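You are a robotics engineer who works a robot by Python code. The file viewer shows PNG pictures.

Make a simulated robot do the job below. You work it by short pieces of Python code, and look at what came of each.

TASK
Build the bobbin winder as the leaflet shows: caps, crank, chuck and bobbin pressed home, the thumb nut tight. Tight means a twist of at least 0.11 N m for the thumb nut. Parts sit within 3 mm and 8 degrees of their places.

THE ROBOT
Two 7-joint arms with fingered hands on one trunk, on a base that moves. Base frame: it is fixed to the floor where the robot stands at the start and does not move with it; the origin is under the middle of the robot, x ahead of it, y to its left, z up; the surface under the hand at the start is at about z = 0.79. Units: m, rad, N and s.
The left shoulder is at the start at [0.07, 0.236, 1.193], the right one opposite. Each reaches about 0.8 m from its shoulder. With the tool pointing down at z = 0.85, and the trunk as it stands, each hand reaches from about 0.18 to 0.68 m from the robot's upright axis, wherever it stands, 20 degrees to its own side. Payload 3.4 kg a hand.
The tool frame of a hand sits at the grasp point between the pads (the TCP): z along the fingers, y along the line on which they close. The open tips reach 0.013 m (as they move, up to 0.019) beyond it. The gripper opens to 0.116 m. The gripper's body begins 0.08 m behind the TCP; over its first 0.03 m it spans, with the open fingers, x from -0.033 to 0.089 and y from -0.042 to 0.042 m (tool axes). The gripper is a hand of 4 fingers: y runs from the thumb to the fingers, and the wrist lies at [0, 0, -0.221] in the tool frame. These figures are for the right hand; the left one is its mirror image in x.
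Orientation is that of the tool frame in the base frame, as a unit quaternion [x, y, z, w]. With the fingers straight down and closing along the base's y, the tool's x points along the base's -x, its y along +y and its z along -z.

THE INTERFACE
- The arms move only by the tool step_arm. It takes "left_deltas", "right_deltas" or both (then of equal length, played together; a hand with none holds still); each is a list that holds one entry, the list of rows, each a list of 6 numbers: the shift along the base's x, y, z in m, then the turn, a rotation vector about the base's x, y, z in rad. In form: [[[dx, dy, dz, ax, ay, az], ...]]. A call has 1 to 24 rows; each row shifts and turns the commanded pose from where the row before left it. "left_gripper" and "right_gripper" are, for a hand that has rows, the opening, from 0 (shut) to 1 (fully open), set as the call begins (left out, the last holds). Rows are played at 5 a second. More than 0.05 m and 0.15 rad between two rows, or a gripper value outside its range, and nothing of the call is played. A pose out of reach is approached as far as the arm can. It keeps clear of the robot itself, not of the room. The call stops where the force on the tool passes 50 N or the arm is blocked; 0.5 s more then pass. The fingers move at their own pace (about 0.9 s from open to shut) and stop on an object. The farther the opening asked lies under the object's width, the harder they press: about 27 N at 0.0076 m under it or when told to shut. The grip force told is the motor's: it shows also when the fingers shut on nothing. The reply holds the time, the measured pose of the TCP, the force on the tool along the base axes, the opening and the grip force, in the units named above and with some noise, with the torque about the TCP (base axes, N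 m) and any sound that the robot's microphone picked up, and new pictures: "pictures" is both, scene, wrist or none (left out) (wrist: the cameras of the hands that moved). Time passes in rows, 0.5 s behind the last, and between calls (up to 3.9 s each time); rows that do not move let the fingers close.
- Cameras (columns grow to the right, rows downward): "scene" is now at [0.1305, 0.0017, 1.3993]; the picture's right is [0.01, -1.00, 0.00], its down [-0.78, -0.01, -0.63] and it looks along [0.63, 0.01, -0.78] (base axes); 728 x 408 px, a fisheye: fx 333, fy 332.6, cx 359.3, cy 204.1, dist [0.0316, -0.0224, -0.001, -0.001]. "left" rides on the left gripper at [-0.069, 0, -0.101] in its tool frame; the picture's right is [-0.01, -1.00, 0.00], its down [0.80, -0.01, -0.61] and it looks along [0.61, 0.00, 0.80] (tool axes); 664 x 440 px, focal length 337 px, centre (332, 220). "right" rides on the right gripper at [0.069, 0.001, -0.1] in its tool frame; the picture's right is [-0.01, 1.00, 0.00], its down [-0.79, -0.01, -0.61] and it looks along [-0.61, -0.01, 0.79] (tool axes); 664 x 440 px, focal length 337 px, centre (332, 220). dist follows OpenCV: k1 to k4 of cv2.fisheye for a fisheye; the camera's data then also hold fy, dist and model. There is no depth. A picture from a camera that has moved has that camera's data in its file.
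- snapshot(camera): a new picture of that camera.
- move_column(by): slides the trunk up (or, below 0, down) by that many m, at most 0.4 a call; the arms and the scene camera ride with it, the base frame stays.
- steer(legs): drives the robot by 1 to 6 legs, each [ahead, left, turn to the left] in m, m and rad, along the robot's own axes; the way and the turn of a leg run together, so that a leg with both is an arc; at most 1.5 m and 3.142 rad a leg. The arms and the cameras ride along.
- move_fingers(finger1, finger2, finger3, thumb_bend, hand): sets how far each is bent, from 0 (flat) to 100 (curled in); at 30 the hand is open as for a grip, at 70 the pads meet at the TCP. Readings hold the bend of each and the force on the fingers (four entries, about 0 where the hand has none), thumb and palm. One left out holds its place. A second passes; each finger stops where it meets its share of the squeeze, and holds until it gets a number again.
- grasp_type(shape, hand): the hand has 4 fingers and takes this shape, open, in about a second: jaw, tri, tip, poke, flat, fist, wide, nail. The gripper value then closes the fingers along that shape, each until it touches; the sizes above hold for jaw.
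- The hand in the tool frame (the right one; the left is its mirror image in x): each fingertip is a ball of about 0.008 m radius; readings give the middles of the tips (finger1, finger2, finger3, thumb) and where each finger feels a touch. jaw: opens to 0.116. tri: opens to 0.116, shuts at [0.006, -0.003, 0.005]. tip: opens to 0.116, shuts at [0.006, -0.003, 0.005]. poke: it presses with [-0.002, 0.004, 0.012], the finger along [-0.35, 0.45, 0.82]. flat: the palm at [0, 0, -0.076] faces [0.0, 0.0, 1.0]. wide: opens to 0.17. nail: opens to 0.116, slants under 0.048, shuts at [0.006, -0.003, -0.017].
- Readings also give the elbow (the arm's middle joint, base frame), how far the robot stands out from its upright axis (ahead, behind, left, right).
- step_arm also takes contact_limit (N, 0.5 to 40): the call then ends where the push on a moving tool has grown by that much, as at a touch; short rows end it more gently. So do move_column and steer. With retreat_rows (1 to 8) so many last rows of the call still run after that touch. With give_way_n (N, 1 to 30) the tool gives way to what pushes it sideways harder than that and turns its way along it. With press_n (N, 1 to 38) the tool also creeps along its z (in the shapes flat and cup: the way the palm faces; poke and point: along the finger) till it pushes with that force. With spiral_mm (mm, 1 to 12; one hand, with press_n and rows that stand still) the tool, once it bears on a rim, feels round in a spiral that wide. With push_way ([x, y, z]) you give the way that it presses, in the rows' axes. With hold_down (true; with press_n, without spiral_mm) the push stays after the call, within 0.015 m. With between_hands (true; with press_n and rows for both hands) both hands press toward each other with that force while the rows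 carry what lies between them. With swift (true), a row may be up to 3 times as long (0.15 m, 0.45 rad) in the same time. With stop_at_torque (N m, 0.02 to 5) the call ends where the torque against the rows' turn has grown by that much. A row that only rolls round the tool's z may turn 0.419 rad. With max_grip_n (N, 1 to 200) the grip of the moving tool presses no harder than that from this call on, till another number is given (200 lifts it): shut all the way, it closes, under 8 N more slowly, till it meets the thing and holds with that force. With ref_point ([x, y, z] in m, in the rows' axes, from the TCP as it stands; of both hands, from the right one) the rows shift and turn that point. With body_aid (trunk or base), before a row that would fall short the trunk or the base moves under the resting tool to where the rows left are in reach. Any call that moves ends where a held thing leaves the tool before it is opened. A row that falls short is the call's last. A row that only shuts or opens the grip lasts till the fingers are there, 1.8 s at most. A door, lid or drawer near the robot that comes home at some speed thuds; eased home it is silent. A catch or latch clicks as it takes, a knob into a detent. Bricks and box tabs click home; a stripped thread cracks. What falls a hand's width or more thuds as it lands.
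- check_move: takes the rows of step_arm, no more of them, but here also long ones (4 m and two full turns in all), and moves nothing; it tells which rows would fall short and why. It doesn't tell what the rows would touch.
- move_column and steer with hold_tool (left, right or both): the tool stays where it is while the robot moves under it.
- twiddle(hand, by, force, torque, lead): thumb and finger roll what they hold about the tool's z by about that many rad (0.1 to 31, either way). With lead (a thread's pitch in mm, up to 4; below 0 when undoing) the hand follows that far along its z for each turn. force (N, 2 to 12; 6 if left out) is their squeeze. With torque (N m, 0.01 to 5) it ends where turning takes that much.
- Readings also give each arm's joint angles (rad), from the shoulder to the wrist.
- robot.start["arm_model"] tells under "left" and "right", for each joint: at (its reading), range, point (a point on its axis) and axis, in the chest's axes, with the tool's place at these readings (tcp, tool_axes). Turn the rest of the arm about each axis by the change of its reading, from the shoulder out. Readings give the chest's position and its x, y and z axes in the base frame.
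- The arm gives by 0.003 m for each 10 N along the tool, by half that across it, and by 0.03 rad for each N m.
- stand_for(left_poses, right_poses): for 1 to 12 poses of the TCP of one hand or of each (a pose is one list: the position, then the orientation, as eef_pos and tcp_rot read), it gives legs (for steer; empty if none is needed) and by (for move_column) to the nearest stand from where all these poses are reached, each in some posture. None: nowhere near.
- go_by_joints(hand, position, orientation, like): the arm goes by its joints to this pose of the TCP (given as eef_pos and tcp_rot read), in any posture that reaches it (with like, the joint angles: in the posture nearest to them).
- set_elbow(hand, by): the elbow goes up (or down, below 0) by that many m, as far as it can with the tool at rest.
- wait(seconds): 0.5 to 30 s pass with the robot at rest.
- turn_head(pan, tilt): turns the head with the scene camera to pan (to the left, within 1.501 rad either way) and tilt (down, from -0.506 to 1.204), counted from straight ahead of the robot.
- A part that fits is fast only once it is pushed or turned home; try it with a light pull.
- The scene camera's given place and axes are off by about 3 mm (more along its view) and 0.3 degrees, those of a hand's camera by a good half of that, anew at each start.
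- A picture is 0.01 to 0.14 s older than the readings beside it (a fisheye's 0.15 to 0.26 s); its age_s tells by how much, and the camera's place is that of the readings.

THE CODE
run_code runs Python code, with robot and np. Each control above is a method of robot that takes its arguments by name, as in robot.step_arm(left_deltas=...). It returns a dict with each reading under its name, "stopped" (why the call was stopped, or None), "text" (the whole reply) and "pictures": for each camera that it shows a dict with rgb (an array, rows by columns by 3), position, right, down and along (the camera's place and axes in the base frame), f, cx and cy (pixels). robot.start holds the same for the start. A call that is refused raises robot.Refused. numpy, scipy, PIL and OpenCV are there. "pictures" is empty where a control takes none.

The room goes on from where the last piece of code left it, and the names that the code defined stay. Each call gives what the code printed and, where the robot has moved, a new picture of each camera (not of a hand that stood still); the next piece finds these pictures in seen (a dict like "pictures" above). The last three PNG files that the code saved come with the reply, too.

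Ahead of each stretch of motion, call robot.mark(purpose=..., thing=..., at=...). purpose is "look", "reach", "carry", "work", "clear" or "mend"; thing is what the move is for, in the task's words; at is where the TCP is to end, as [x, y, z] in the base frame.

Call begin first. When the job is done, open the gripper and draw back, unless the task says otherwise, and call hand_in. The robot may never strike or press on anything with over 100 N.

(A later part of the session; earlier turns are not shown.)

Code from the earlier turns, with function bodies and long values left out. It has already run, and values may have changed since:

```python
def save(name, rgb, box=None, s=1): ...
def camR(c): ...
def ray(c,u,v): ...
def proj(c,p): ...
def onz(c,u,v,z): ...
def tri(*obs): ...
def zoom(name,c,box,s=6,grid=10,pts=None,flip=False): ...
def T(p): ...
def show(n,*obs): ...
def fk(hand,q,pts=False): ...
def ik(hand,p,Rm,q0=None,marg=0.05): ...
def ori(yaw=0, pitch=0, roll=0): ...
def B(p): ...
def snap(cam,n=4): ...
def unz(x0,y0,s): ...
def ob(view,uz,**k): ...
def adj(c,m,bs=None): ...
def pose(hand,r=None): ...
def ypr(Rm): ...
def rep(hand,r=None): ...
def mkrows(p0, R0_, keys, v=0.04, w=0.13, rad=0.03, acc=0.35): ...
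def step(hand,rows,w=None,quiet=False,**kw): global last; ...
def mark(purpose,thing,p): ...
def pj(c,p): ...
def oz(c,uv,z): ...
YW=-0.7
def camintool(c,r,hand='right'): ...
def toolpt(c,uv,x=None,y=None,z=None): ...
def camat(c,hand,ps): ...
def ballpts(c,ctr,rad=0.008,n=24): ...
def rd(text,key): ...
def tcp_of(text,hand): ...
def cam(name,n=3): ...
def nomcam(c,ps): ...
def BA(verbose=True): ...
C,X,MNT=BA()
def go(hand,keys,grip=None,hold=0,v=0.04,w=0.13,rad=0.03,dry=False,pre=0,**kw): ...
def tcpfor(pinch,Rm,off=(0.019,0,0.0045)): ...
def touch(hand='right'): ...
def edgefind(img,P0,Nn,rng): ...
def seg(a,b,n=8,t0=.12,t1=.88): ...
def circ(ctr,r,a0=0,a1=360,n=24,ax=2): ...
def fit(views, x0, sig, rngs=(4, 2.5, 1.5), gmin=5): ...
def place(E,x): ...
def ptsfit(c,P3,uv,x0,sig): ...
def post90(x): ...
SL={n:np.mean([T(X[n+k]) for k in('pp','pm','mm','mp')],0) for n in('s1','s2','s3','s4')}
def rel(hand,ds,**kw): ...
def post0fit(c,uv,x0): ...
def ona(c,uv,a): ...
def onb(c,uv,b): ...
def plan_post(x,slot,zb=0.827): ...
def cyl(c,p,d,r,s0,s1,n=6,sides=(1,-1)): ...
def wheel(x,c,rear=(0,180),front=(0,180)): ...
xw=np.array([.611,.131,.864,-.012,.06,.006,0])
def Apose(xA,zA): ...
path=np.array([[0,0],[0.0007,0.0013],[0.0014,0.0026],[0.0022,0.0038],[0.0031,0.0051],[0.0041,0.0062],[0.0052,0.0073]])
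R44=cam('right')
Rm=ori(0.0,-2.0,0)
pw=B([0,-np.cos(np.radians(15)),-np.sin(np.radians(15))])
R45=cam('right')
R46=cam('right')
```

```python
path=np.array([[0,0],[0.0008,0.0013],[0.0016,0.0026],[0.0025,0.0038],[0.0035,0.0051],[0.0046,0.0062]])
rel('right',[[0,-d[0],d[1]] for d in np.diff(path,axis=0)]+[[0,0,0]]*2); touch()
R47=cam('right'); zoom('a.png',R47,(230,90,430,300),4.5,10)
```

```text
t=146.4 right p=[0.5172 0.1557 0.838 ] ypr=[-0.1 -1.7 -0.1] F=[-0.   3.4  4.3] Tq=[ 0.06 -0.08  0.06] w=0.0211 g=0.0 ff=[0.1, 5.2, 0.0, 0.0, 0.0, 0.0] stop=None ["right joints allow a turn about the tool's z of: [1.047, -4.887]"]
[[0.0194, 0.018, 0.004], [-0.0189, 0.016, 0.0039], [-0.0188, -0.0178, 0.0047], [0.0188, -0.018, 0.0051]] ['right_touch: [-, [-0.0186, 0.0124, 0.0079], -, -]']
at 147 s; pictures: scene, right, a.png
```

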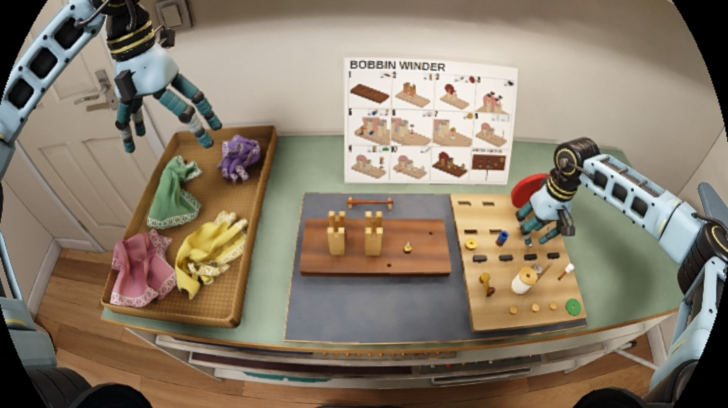

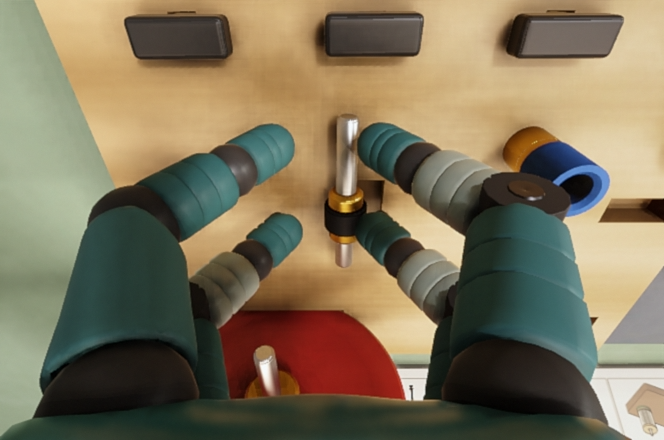

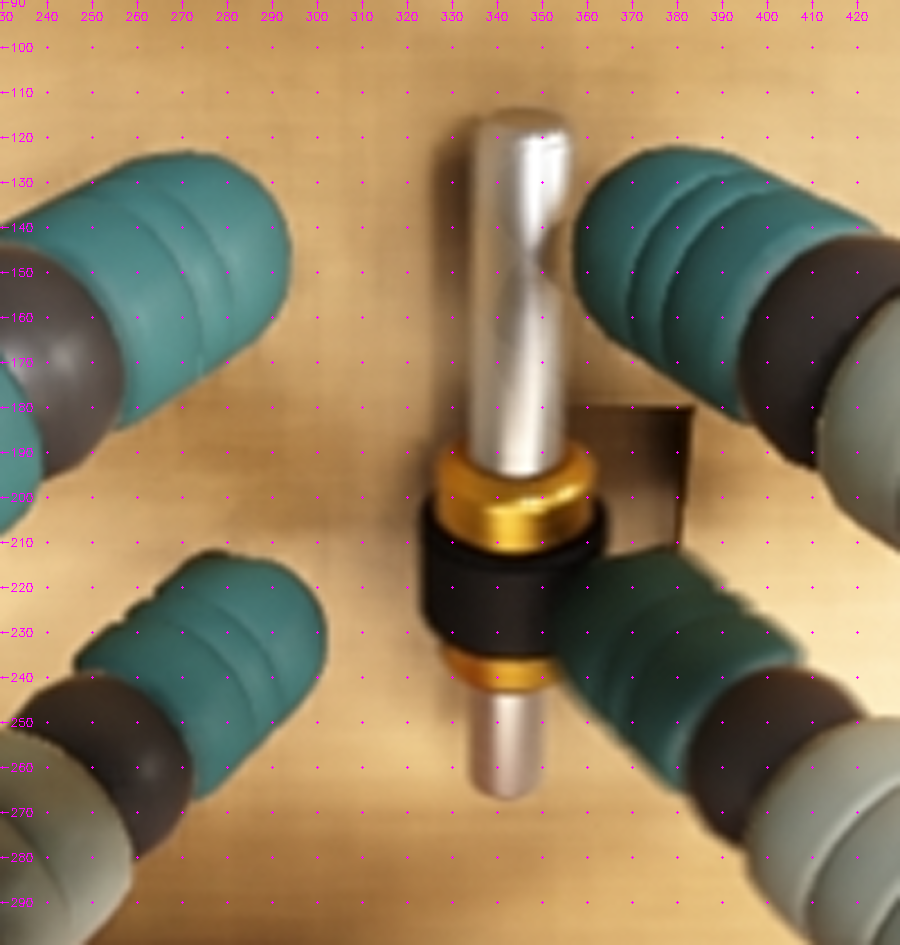

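```python
rel('right',[[0,-d[0],d[1]] for d in [(0.001,0.001),(0.0012,0.0008),(0.0012,0.0005),(0.0012,0.0002),(0.0015,0),(0.0015,-0.0005),(0.001,-0.001),(0.0005,-0.002),(0,-0.002),(0,0)]]); touch()
R48=cam('right'); zoom('a.png',R48,(230,90,430,300),4.5,10)
```

```text
t=149.5 right p=[0.5154 0.1459 0.8327] ypr=[-0.1 -1.9 -0.3] F=[-0.2  0.5  1. ] Tq=[-0.   -0.02  0.  ] w=0.0208 g=0.1 ff=[0.1, 0.1, 0.0, 0.0, 0.0, 0.0] stop=None ["right joints allow a turn about the tool's z of: [1.047, -4.887]"]
[[0.0194, 0.018, 0.004], [-0.0193, 0.0172, 0.0056], [-0.0188, -0.0178, 0.0047], [0.0188, -0.018, 0.0051]] []
at 150 s; pictures: scene, right, a.png
```

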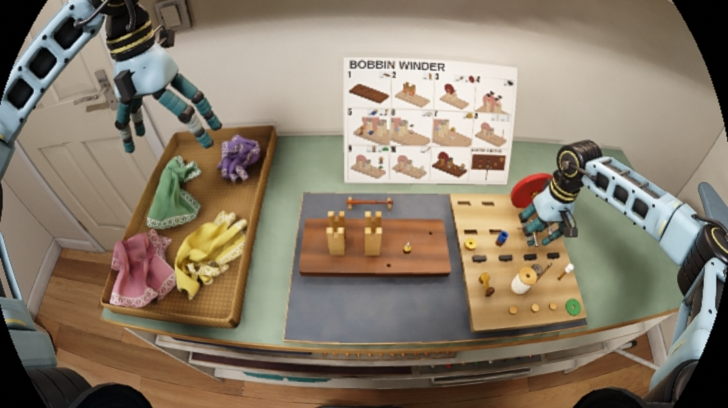

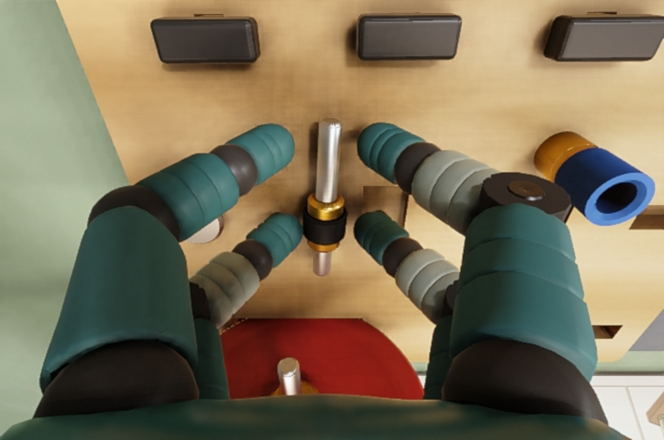

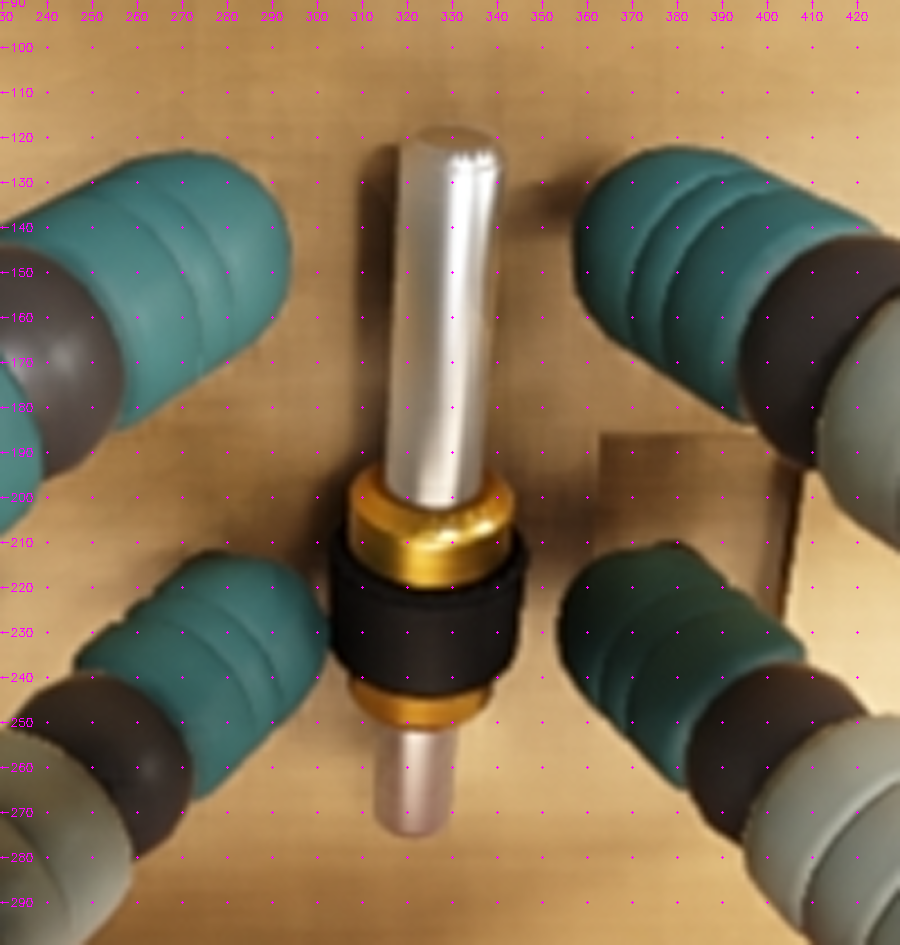

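```python
uz=unz(230,90,4.5)
f=oz(R48,uz(450,150),.824); b=oz(R48,uz(411,820),.824); ro=np.array([oz(R48,uz(*xy),.824) for xy in [(330,548),(528,548),(333,660),(518,660)]]).mean(0); print(f,b,ro)
yaw=np.degrees(np.arctan2(b[1]-f[1],b[0]-f[0])); print(yaw)
d=(b-f)/np.linalg.norm(b-f)
Rm=ori(yaw,0,0); tg=tcpfor(np.r_[(f+d*0.043)[:2],0.8235],Rm,(-0.019,0,0.0045)); print(tg,pose('right')[0])
mark("reach","spindle",tg)
go('right',[(tg+[0,0,0.002],Rm),(tg,Rm)],v=0.003,w=0.03,hold=1); touch()
R49=cam('right'); zoom('a.png',R49,(230,90,430,300),4.5,10)
```

```text
[0.4905 0.147  0.824 ] [0.5588 0.1419 0.824 ] [0.5322 0.1442 0.824 ]
-4.31256840729561
[0.5144 0.1452 0.828 ] [0.5154 0.1459 0.8327]
t=151.1 right p=[0.5153 0.1454 0.8284] ypr=[-3.8 -0.2 -0.2] F=[ 0.7 -0.3  3.4] Tq=[-0.04 -0.04  0.  ] w=0.0208 g=0.1 ff=[0.0, 0.0, 1.8, 0.1, 0.7, 0.0] stop=None ["right joints allow a turn about the tool's z of: [0.873, -4.887]"]
[[0.0194, 0.018, 0.004], [-0.0193, 0.0172, 0.0056], [-0.0185, -0.0182, 0.0041], [0.0188, -0.018, 0.0051]] ['right_touch: [-, -, [-0.0189, -0.0185, 0.0136], [0.018, -0.0208, 0.0141]]']
at 151 s; pictures: scene, right, a.png
```

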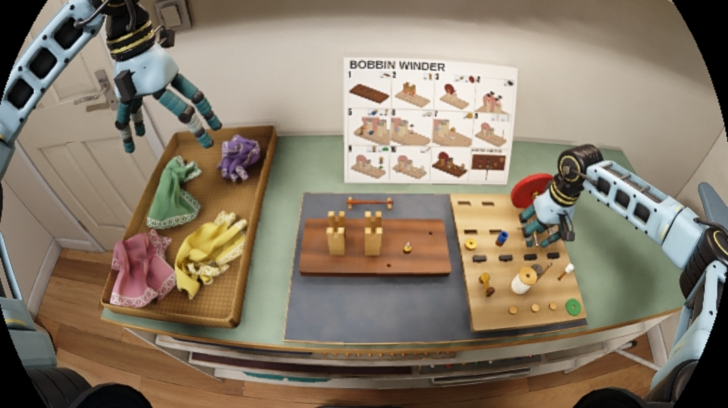

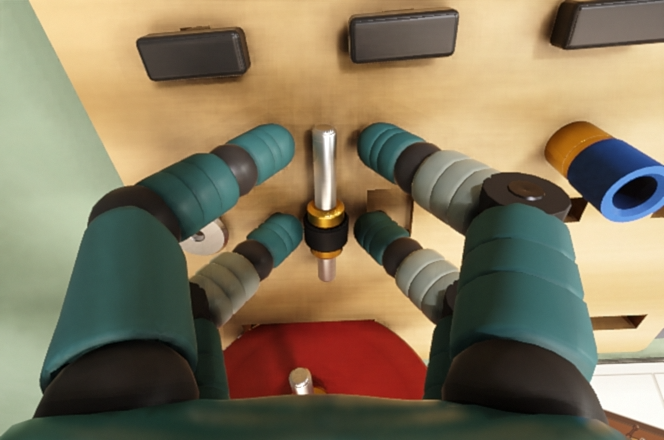

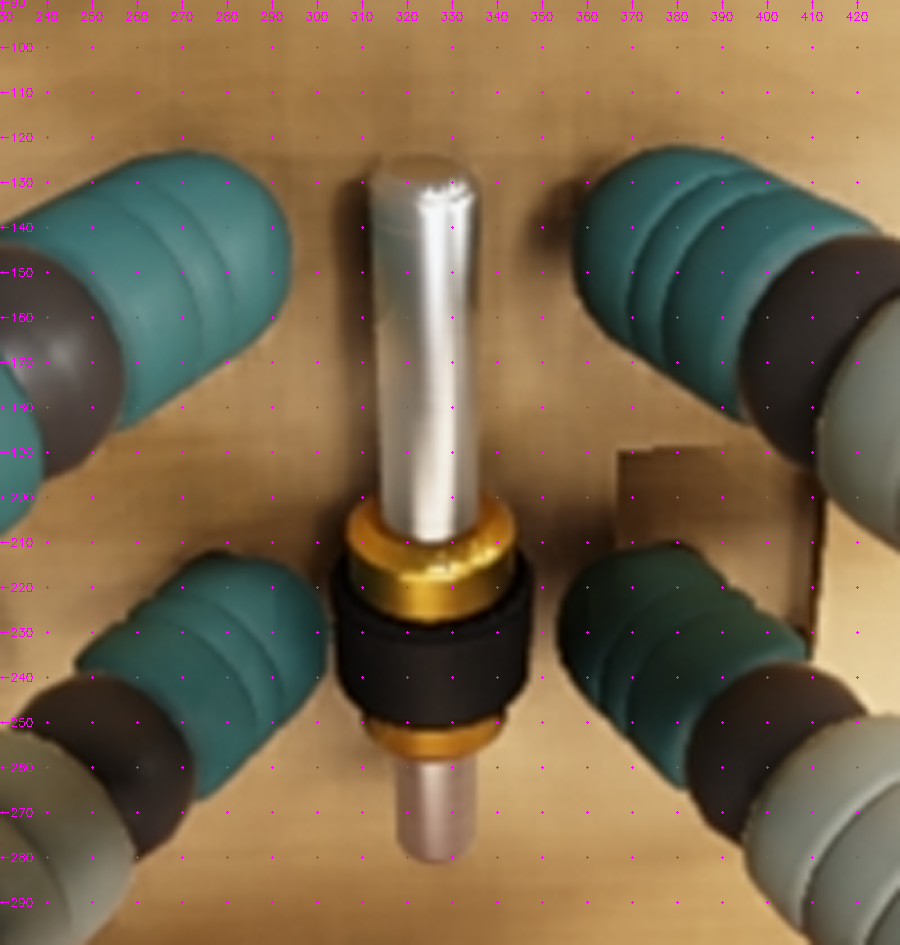

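```python
rel('right',[[0.0005,-0.0005,0]]+[[0,0,0]]*7,w=0.0,max_grip_n=7); touch()
R50=cam('right'); zoom('a.png',R50,(230,90,430,300),4.5,10)
```

```text
t=152.9 right p=[0.5152 0.1459 0.8283] ypr=[-3.8 -0.1 -0.2] F=[1.2 1.8 1.9] Tq=[ 0.04 -0.07  0.01] w=0.0082 g=7.5 ff=[5.9, 8.2, 5.7, 0.0, 6.0, 0.0] stop=None ["right joints allow a turn about the tool's z of: [0.873, -4.887]"]
[[0.0194, 0.0102, 0.0038], [-0.0181, 0.0136, 0.0053], [-0.019, -0.0156, 0.0041], [0.019, -0.0082, 0.0039]] ['right_touch: [[0.0195, 0.005, 0.0036], [-0.02, 0.0104, 0.0083], [-0.0189, -0.0097, 0.0035], [0.018, -0.0033, 0.0041]]']
at 153 s; pictures: scene, right, a.png
```

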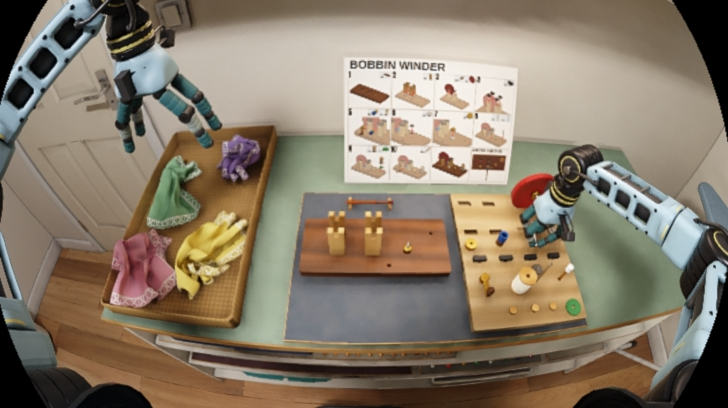

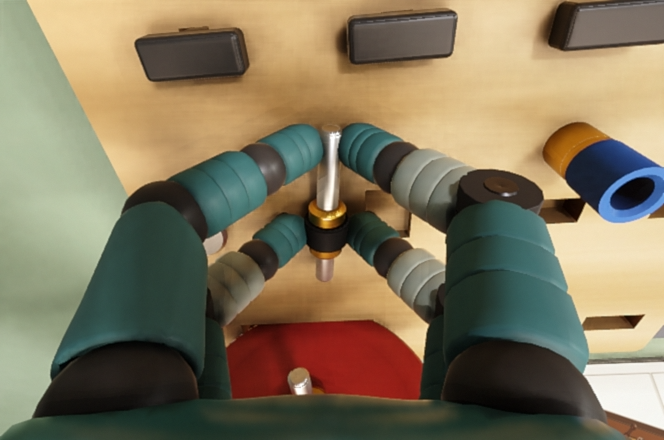

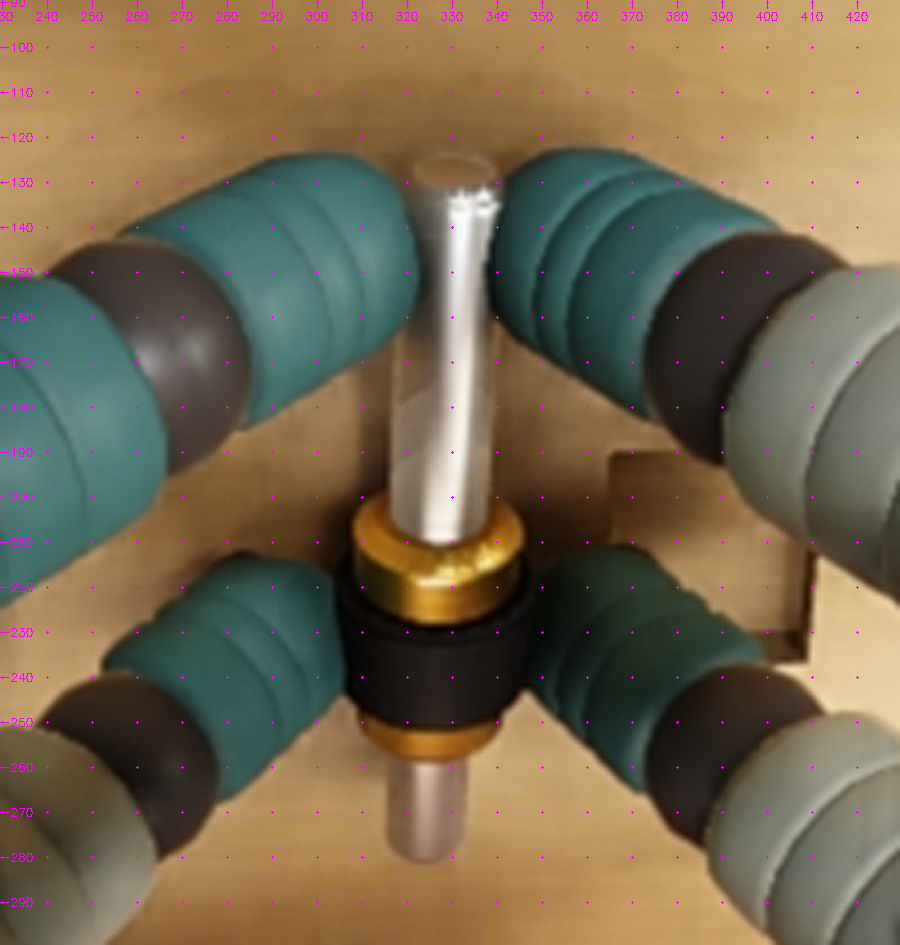

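```python
mark("carry","spindle",[0.49,0.511,0.90])
rel('right',[[0,0,0.003],[0,0,0.005],[0,0,0.004]]); touch()
R51=cam('right'); zoom('a.png',R51,(230,90,430,300),4.5,10)
```

```text
t=154.0 right p=[0.5151 0.1437 0.8415] ypr=[-4.  -0.2 -0.3] F=[-0.8  0.  -0.5] Tq=[ 0.01  0.01 -0.01] w=0.0082 g=6.6 ff=[5.8, 6.3, 5.9, 0.0, 6.1, 0.0] stop=None ["right joints allow a turn about the tool's z of: [0.873, -4.887]"]
[[0.0194, 0.0102, 0.0038], [-0.0181, 0.0136, 0.0053], [-0.019, -0.0156, 0.0041], [0.0188, -0.009, 0.0039]] ['right_touch: [[0.0194, 0.0046, 0.0053], [-0.0184, 0.0078, 0.0052], [-0.0192, -0.0102, 0.0041], [0.0174, -0.0032, 0.0039]]']
at 154 s; pictures: scene, right, a.png
```

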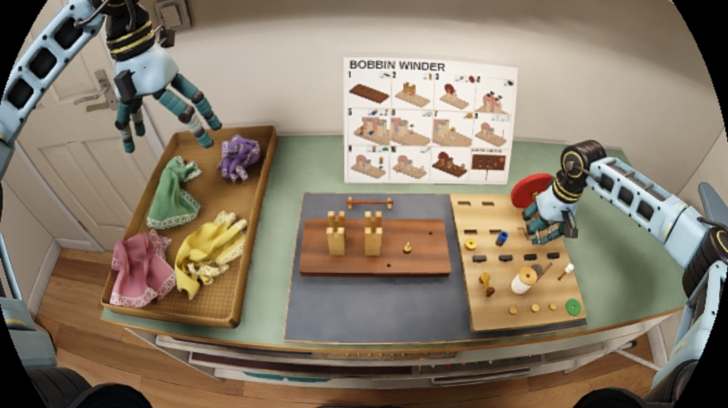

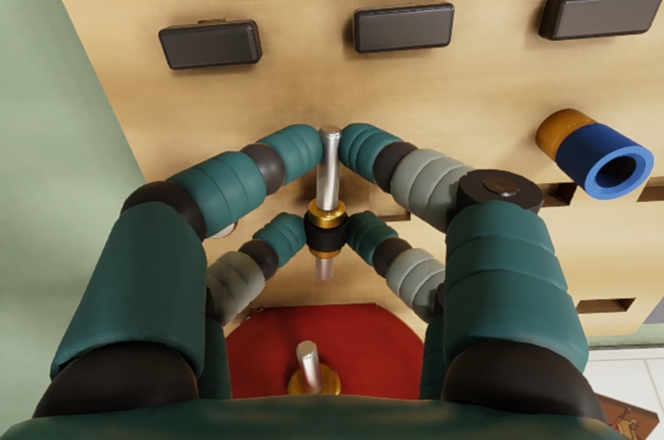

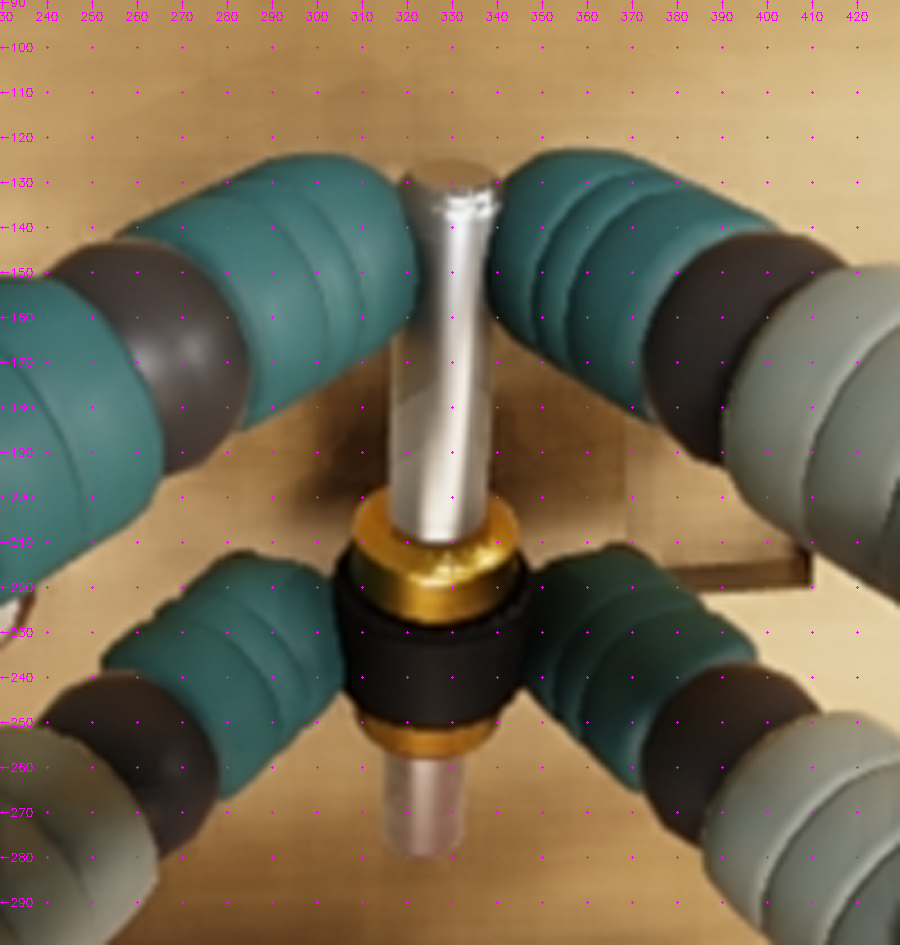

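```python
uz=unz(230,90,4.5); c=R51
def tp(xy,z=0.0046): return toolpt(c,uz(*xy),z=z)
f=tp((448,183)); b=tp((423,838)); print(f,b)
for n,xy in dict(colL=(353,530),colR=(519,530),rFL=(333,575),rFR=(531,575),rBL=(342,672),rBR=(523,672),cBL=(357,722),cBR=(499,722)).items(): print(n,tp(xy))
print('tops',tp((436,622),-0.0024),tp((432,729),-0.0044),tp((428,757),-0.0024),tp((438,543),0.0006))
dT=(b-f)/np.linalg.norm(b-f); rcT=f+dT*(f[0]+0.0165)/-dT[0]; print(dT,rcT)
yawoff=np.degrees(np.arctan2(dT[1],-dT[0])); print(yawoff)
Rm=ori(YW-yawoff); print(Rm@dT)
mid=(SL['s3']+SL['s4'])/2; tg=np.r_[mid[:2],0.913]-Rm@rcT; print(tg)
p,R_=pose('right')
go('right',[(p+[-0.003,0.005,0.05],None),(tg+[0,-0.07,0.012],Rm),(tg,Rm,0.015)],v=0.03); touch()
R52=cam('right'); zoom('a.png',R52,(230,90,430,300),4.5,10)
```

```text
[0.0241 0.001  0.0046] [-0.0435 -0.0026  0.0046]
colL [-0.0063 -0.0075  0.0046]
colR [-0.0065  0.0064  0.0046]
rFL [-0.011  -0.0095  0.0046]
rFR [-0.0112  0.0075  0.0046]
rBL [-0.0219 -0.0093  0.0046]
rBR [-0.0221  0.007   0.0046]
cBL [-0.028  -0.0083  0.0046]
cBR [-0.0282  0.0048  0.0046]
tops [-0.0106 -0.0005 -0.0024] [-0.0207 -0.0011 -0.0044] [-0.0258 -0.0016 -0.0024] [-0.0048 -0.0003  0.0006]
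[-0.9985 -0.0545  0.    ] [-0.0165 -0.0012  0.0046]
-3.1228907762935747
[ 0.9999 -0.0122  0.    ]
[0.4897 0.5118 0.9176]
t=158.7 right p=[0.4903 0.5134 0.9164] ypr=[2.3 0.1 0.2] F=[-0.6 -0.5 -0.9] Tq=[-0.02 -0.01  0.01] w=0.0081 g=6.9 ff=[5.4, 6.8, 6.5, 0.1, 5.7, 0.0] stop=None ["right joints allow a turn about the tool's z of: [0.175, -5.585]"]
[[0.0194, 0.0102, 0.0038], [-0.019, 0.0131, 0.0053], [-0.019, -0.0156, 0.0041], [0.0188, -0.009, 0.0039]] ['right_touch: [[0.0192, 0.0047, 0.0044], [-0.0173, 0.007, 0.0058], [-0.0188, -0.0098, 0.0044], [0.0179, -0.0025, 0.0044]]']
at 159 s; pictures: scene, right, a.png
```

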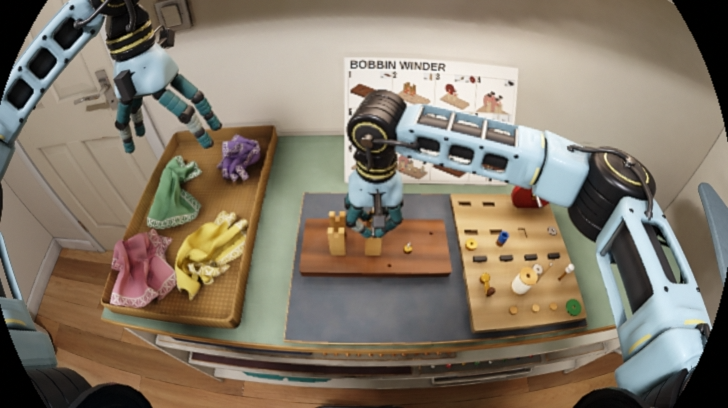

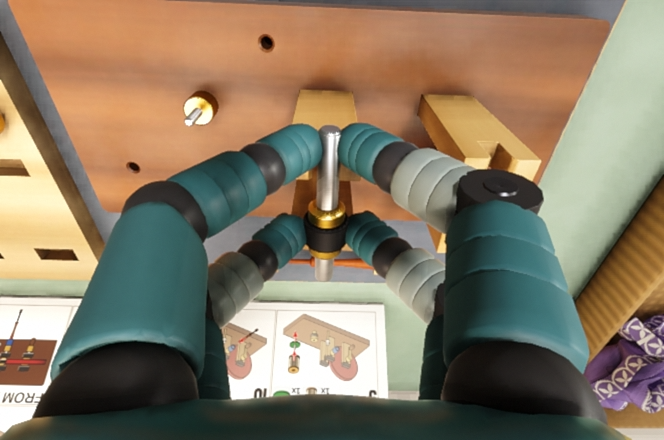

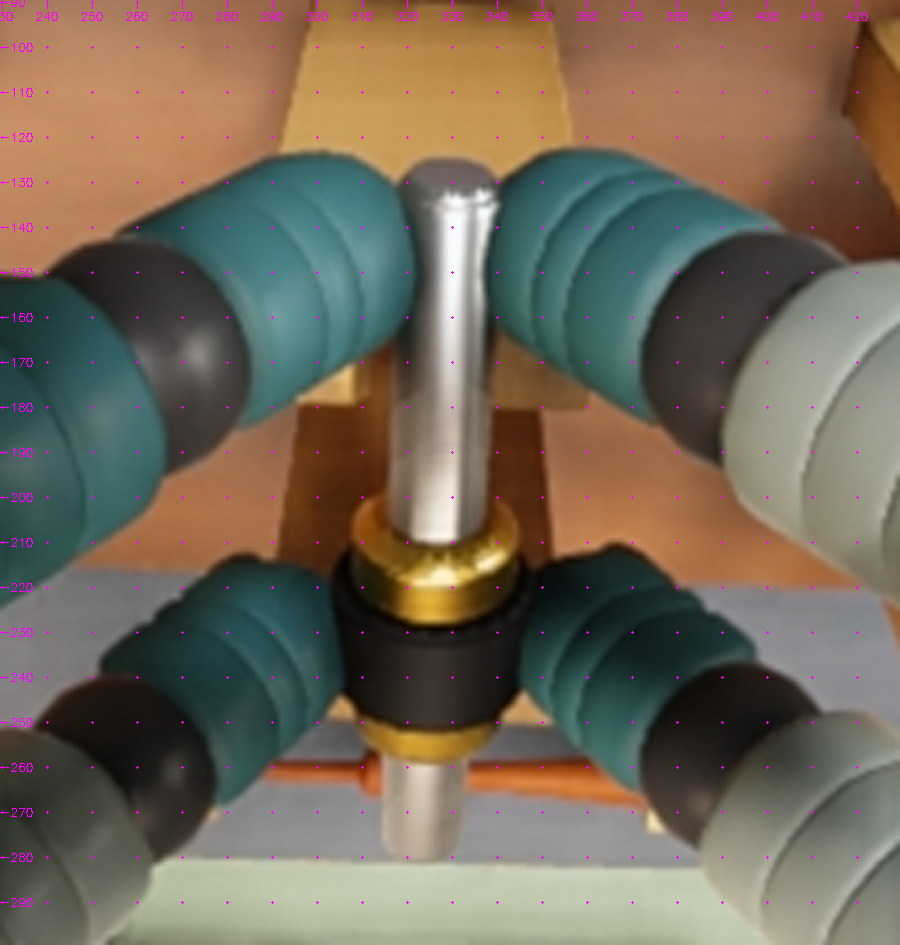

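```python
c=R52
print('front post rear edge',oz(c,uz(588,408),.899),oz(c,uz(320,404),.899),oz(c,uz(355,402),.899))
print('rear post rear edge',oz(c,uz(340,720),.899),oz(c,uz(515,725),.899))
print('rear post sides',[ona(c,uz(*xy),.5193) for xy in [(298,410),(541,410),(278,555),(553,555)]])
print('front post sides',[ona(c,uz(*xy),.4813) for xy in [(310,10),(553,10),(281,150),(573,145)]])
print('holes',oz(c,(266,43),.821),T(X['fh']),oz(c,(133,167),.821),T(X['bh']))
p,Rm=pose('right')
f=toolpt(c,uz(447,183),z=.0046); b=toolpt(c,uz(421,842),z=.0046); print(f,b)
dT=(b-f)/np.linalg.norm(b-f); rcT=f+dT*(f[0]+0.0168)/-dT[0]
print('roller centre',p+Rm@rcT,'dir',Rm@dT)
zoom('a.png',c,(280,160,380,275),9,10)
```

```text
front post rear edge [0.4921 0.5265 0.899 ] [0.4923 0.5027 0.899 ] [0.492  0.5058 0.899 ]
rear post rear edge [0.5301 0.5036 0.899 ] [0.5304 0.5218 0.899 ]
rear post sides [array([0.5193, 0.4962, 0.855 ]), array([0.5193, 0.5261, 0.8538]), array([0.5193, 0.4965, 0.885 ]), array([0.5193, 0.5259, 0.8841])]
front post sides [array([0.4813, 0.4966, 0.8222]), array([0.4813, 0.527 , 0.8196]), array([0.4813, 0.497 , 0.868 ]), array([0.4813, 0.5266, 0.8648])]
holes [0.4573 0.4805 0.821 ] [0.4583 0.4805 0.8206] [0.5318 0.3879 0.821 ] [0.5327 0.3874 0.8212]
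[0.0241 0.001  0.0046] [-0.0441 -0.0029  0.0046]
roller centre [0.5071 0.5127 0.9118] dir [ 0.9999 -0.0166  0.001 ]
at 159 s; pictures: a.png
```

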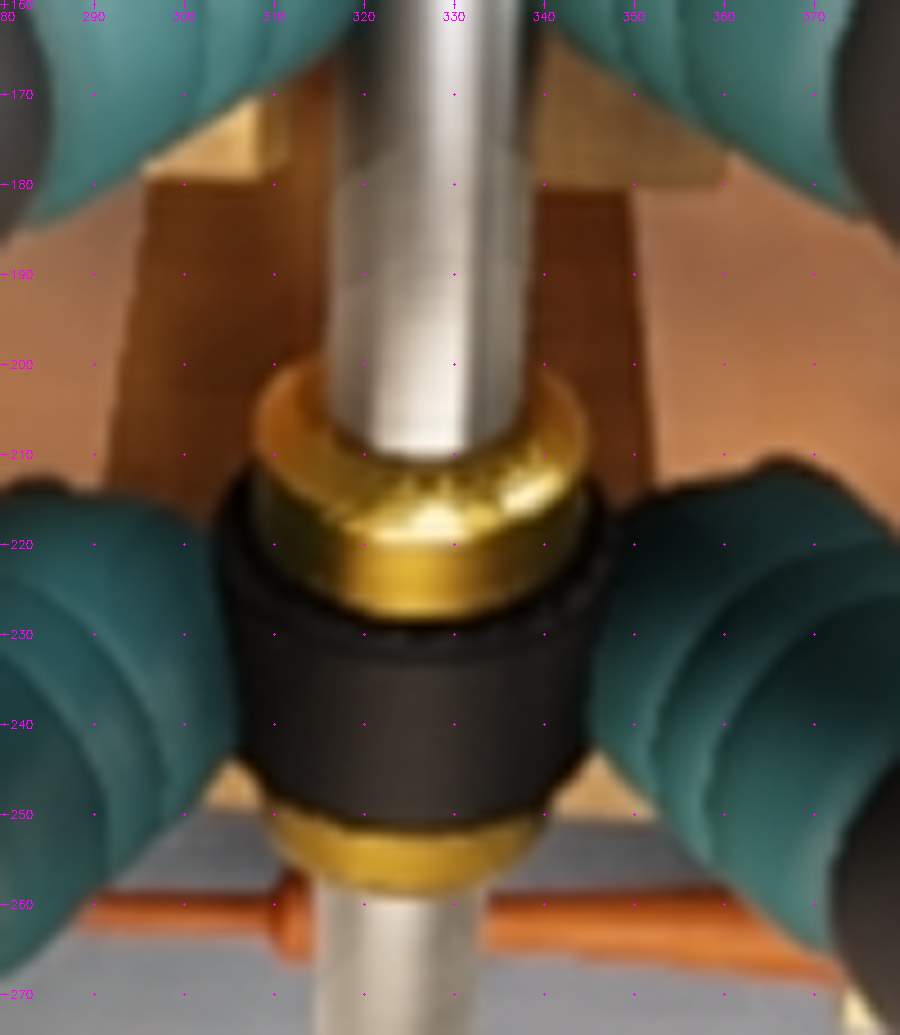

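```python
mark("work","spindle",p+[-0.0018,-0.0013,-0.0243])
rel('right',[[-0.0018,-0.0013,-0.001],[0,0,-0.0015]]+[[0,0,-0.0015]]*7,contact_limit=2); touch()
R53=cam('right'); zoom('a.png',R53,(230,90,430,300),4.5,10)
```

```text
t=160.8 right p=[0.4883 0.511  0.9031] ypr=[2.3 0.1 0.2] F=[-0.1  0.4 -0.6] Tq=[ 0.02 -0.    0.  ] w=0.0081 g=6.9 ff=[5.4, 6.9, 6.5, 0.0, 5.8, 0.1] stop=None ["right joints allow a turn about the tool's z of: [0.175, -5.585]"]
[[0.0194, 0.0102, 0.0038], [-0.019, 0.0131, 0.0053], [-0.019, -0.0156, 0.0041], [0.0188, -0.009, 0.0039]] ['right_touch: [[0.0195, 0.0048, 0.0045], [-0.018, 0.0083, 0.0049], [-0.0184, -0.0101, 0.0039], [0.0173, -0.0025, 0.0039]]']
at 161 s; pictures: scene, right, a.png
```

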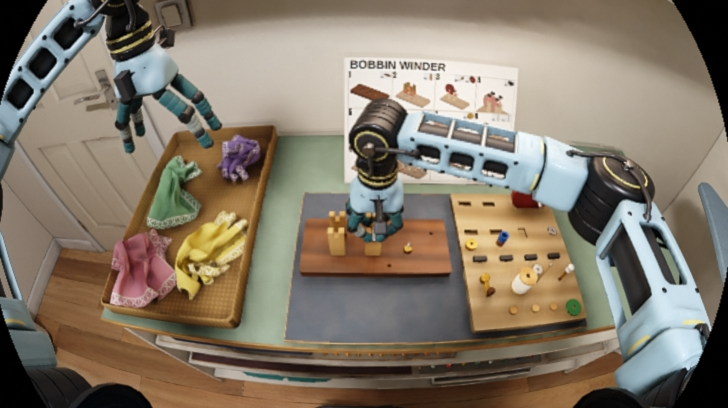

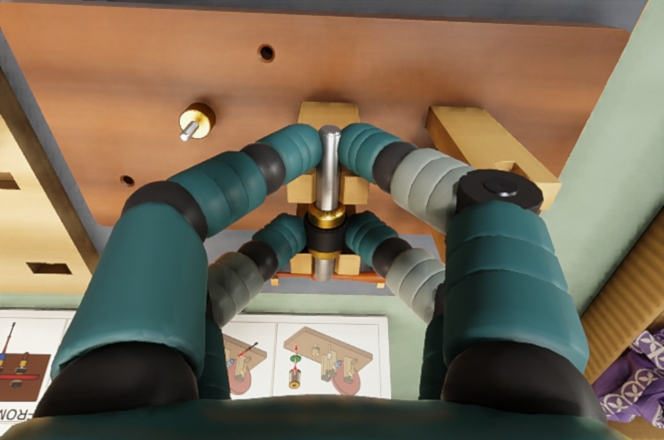

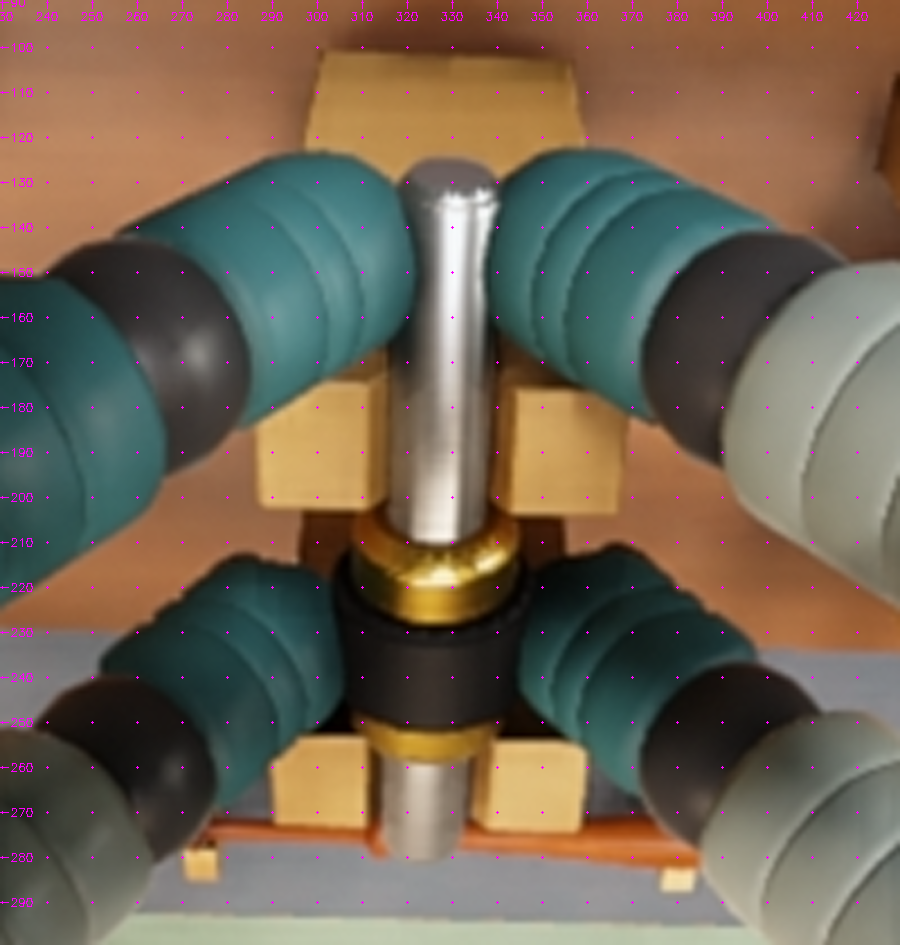

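```python
rel('right',[[0,0,-0.002]]*4+[[0,0,-0.001]]*6,contact_limit=2); touch()
R54=cam('right'); zoom('a.png',R54,(230,90,430,310),4.5,10)
```

```text
t=163.3 right p=[0.4887 0.5117 0.8926] ypr=[2.3 0.1 0.2] F=[-1.1  0.1 -2. ] Tq=[-0.01 -0.   -0.01] w=0.0082 g=7.0 ff=[5.4, 7.1, 6.7, 0.0, 5.9, 0.0] stop=stopped in row 10 (right hand): the force on the tool changed by as much as was asked; the commanded pose now lies on the row's line, as far along as the tool got ["right joints allow a turn about the tool's z of: [0.524, -5.585]", "stopped in row 10 (right hand): the force on the tool changed by as much as was asked; the commanded pose now lies on the row's line, as far along as the tool got"]
[[0.0194, 0.0102, 0.0038], [-0.019, 0.0131, 0.0053], [-0.019, -0.0156, 0.0041], [0.0188, -0.009, 0.0039]] ['right_touch: [[0.0185, 0.0046, 0.0036], [-0.0185, 0.0079, 0.0057], [-0.0194, -0.0104, 0.0045], [0.0178, -0.0035, 0.0037]]']
at 163 s; pictures: scene, right, a.png
```

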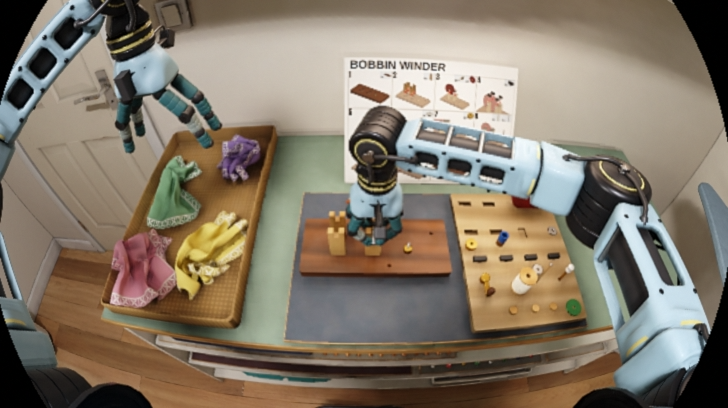

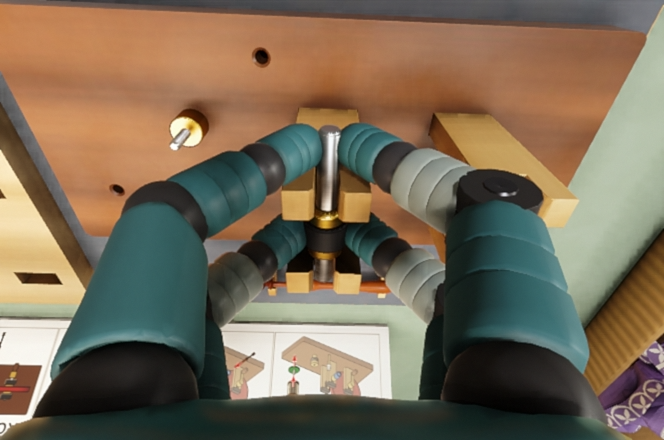

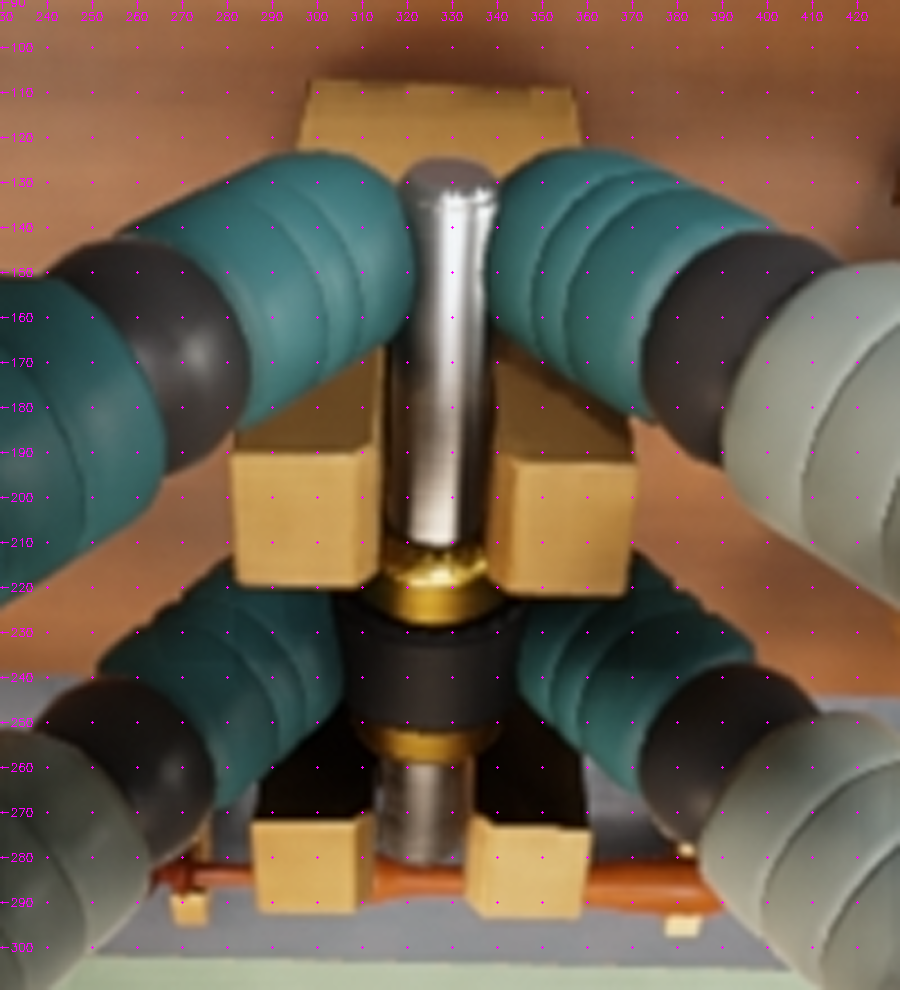

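```python
Rm=ori(90+YW); tg=np.array([0.6115,0.131,0.9045])
p,R_=pose('right')
keys=[(p+[0,0,0.042],None,0.02),(tg+[-0.02,0.06,0.065],Rm),(tg+[0,0,0.042],Rm)]
mark("reach","wheel",tg)
go('right',keys,grip=0.034,pre=2)
R55=cam('right'); zoom('a.png',R55,(170,0,490,330),3.4,10,pts=pj(R55,wheel(xw,R55,(0,360),(0,360))[:,0]))
```

```text
t=169.3 right p=[0.6127 0.1303 0.9447] ypr=[89.1 -0.   0.2] F=[ 0.1  0.7 -1.1] Tq=[ 0.03 -0.01  0.01] w=0.0344 g=0.2 ff=[0.0, 0.0, 0.0, 0.0, 0.1, 0.0] stop=None ["right joints allow a turn about the tool's z of: [2.793, -2.967]"]
at 169 s; pictures: scene, right, a.png
```

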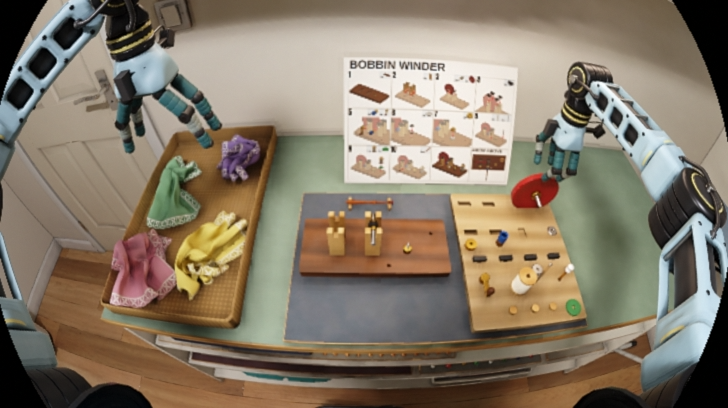

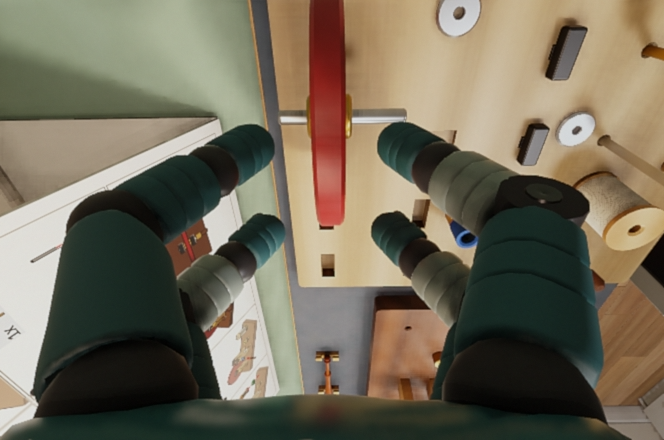

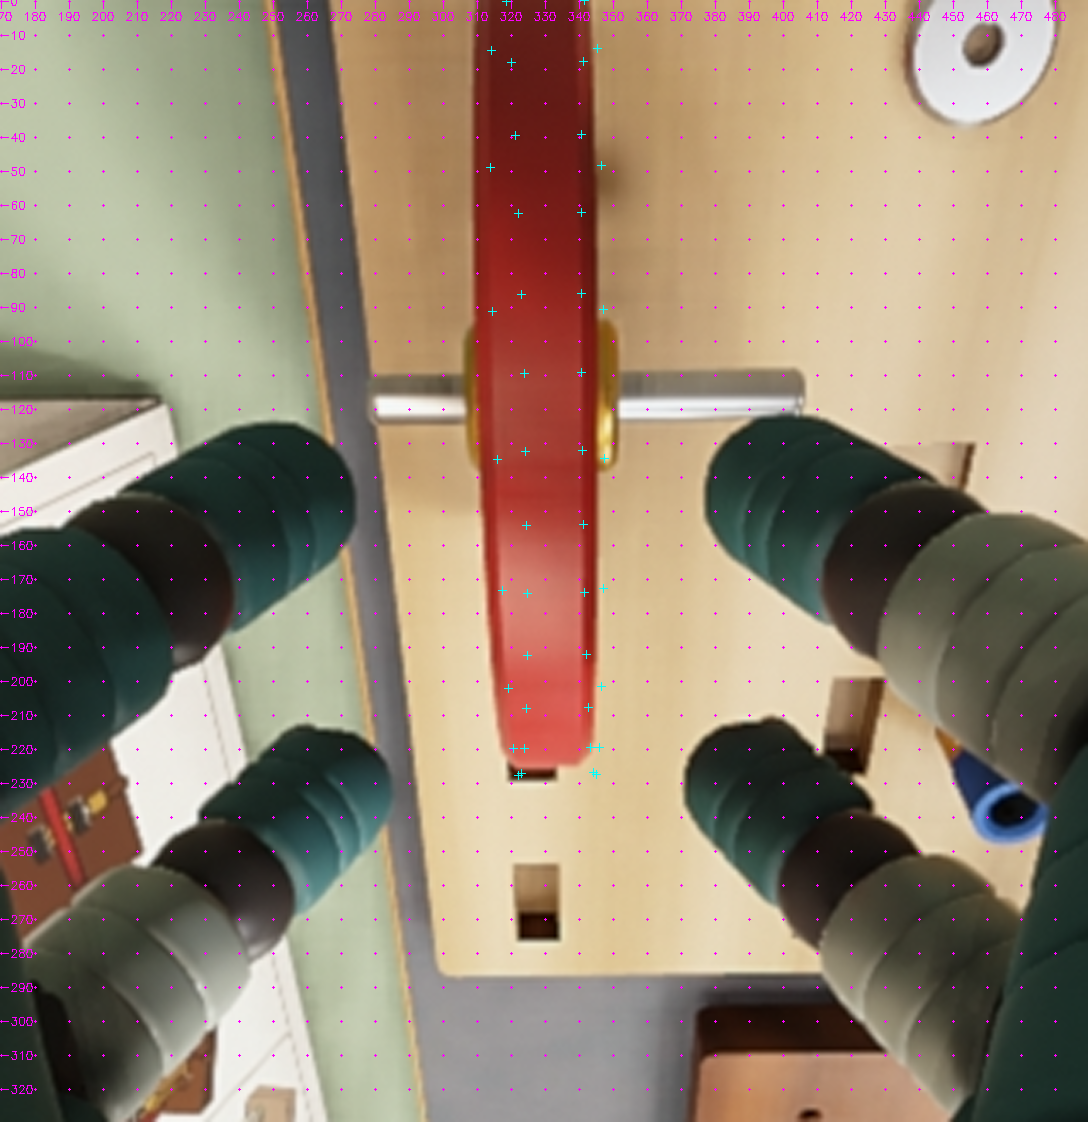

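```python
uz=unz(170,0,3.4)
e0=oz(R55,uz(370,400),.864); e1=oz(R55,uz(805,394),.864); h0=oz(R55,uz(464,398),.864); h1=oz(R55,uz(618,396),.864); print(e0,e1,h0,h1)
wc=(h0+h1)/2
Rm=ori(90+YW); tg=np.array([wc[0],wc[1],0.9045])
go('right',[(tg+[0,0,.025],Rm),(tg,Rm)],v=0.02)
R56a=cam('right')
step('right',np.zeros((6,6)),0.0,max_grip_n=20); touch()
R56=cam('right'); zoom('a.png',R56,(170,0,490,330),3.4,10)
```

```text
[0.6401 0.1297 0.864 ] [0.5704 0.1308 0.864 ] [0.625  0.1298 0.864 ] [0.6003 0.1302 0.864 ]
t=170.8 right p=[0.6114 0.1311 0.906 ] ypr=[89.1  0.1  0.1] F=[ 0.3  0.7 -1.2] Tq=[-0.03 -0.01  0.02] w=0.0344 g=0.0 ff=[0.0, 0.0, 0.0, 0.0, 0.0, 0.0] stop=None ["right joints allow a turn about the tool's z of: [2.793, -2.967]"]
t=172.9 right p=[0.6118 0.1311 0.9053] ypr=[89.2 -0.1  0.1] F=[ 0.4  0.1 -0.5] Tq=[0.03 0.04 0.06] w=0.0096 g=20.1 ff=[18.5, 18.9, 16.8, 0.0, 20.4, 0.0] stop=None ["right joints allow a turn about the tool's z of: [2.793, -2.967]"]
[[0.0192, 0.0123, 0.0044], [-0.0194, 0.0112, 0.0037], [-0.0192, -0.0126, 0.0036], [0.0184, -0.0116, 0.004]] ['right_touch: [[0.0197, 0.0067, 0.0042], [-0.0185, 0.0063, 0.0043], [-0.019, -0.0077, 0.0044], [0.0186, -0.0068, 0.0041]]']
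at 173 s; pictures: scene, right, a.png
```

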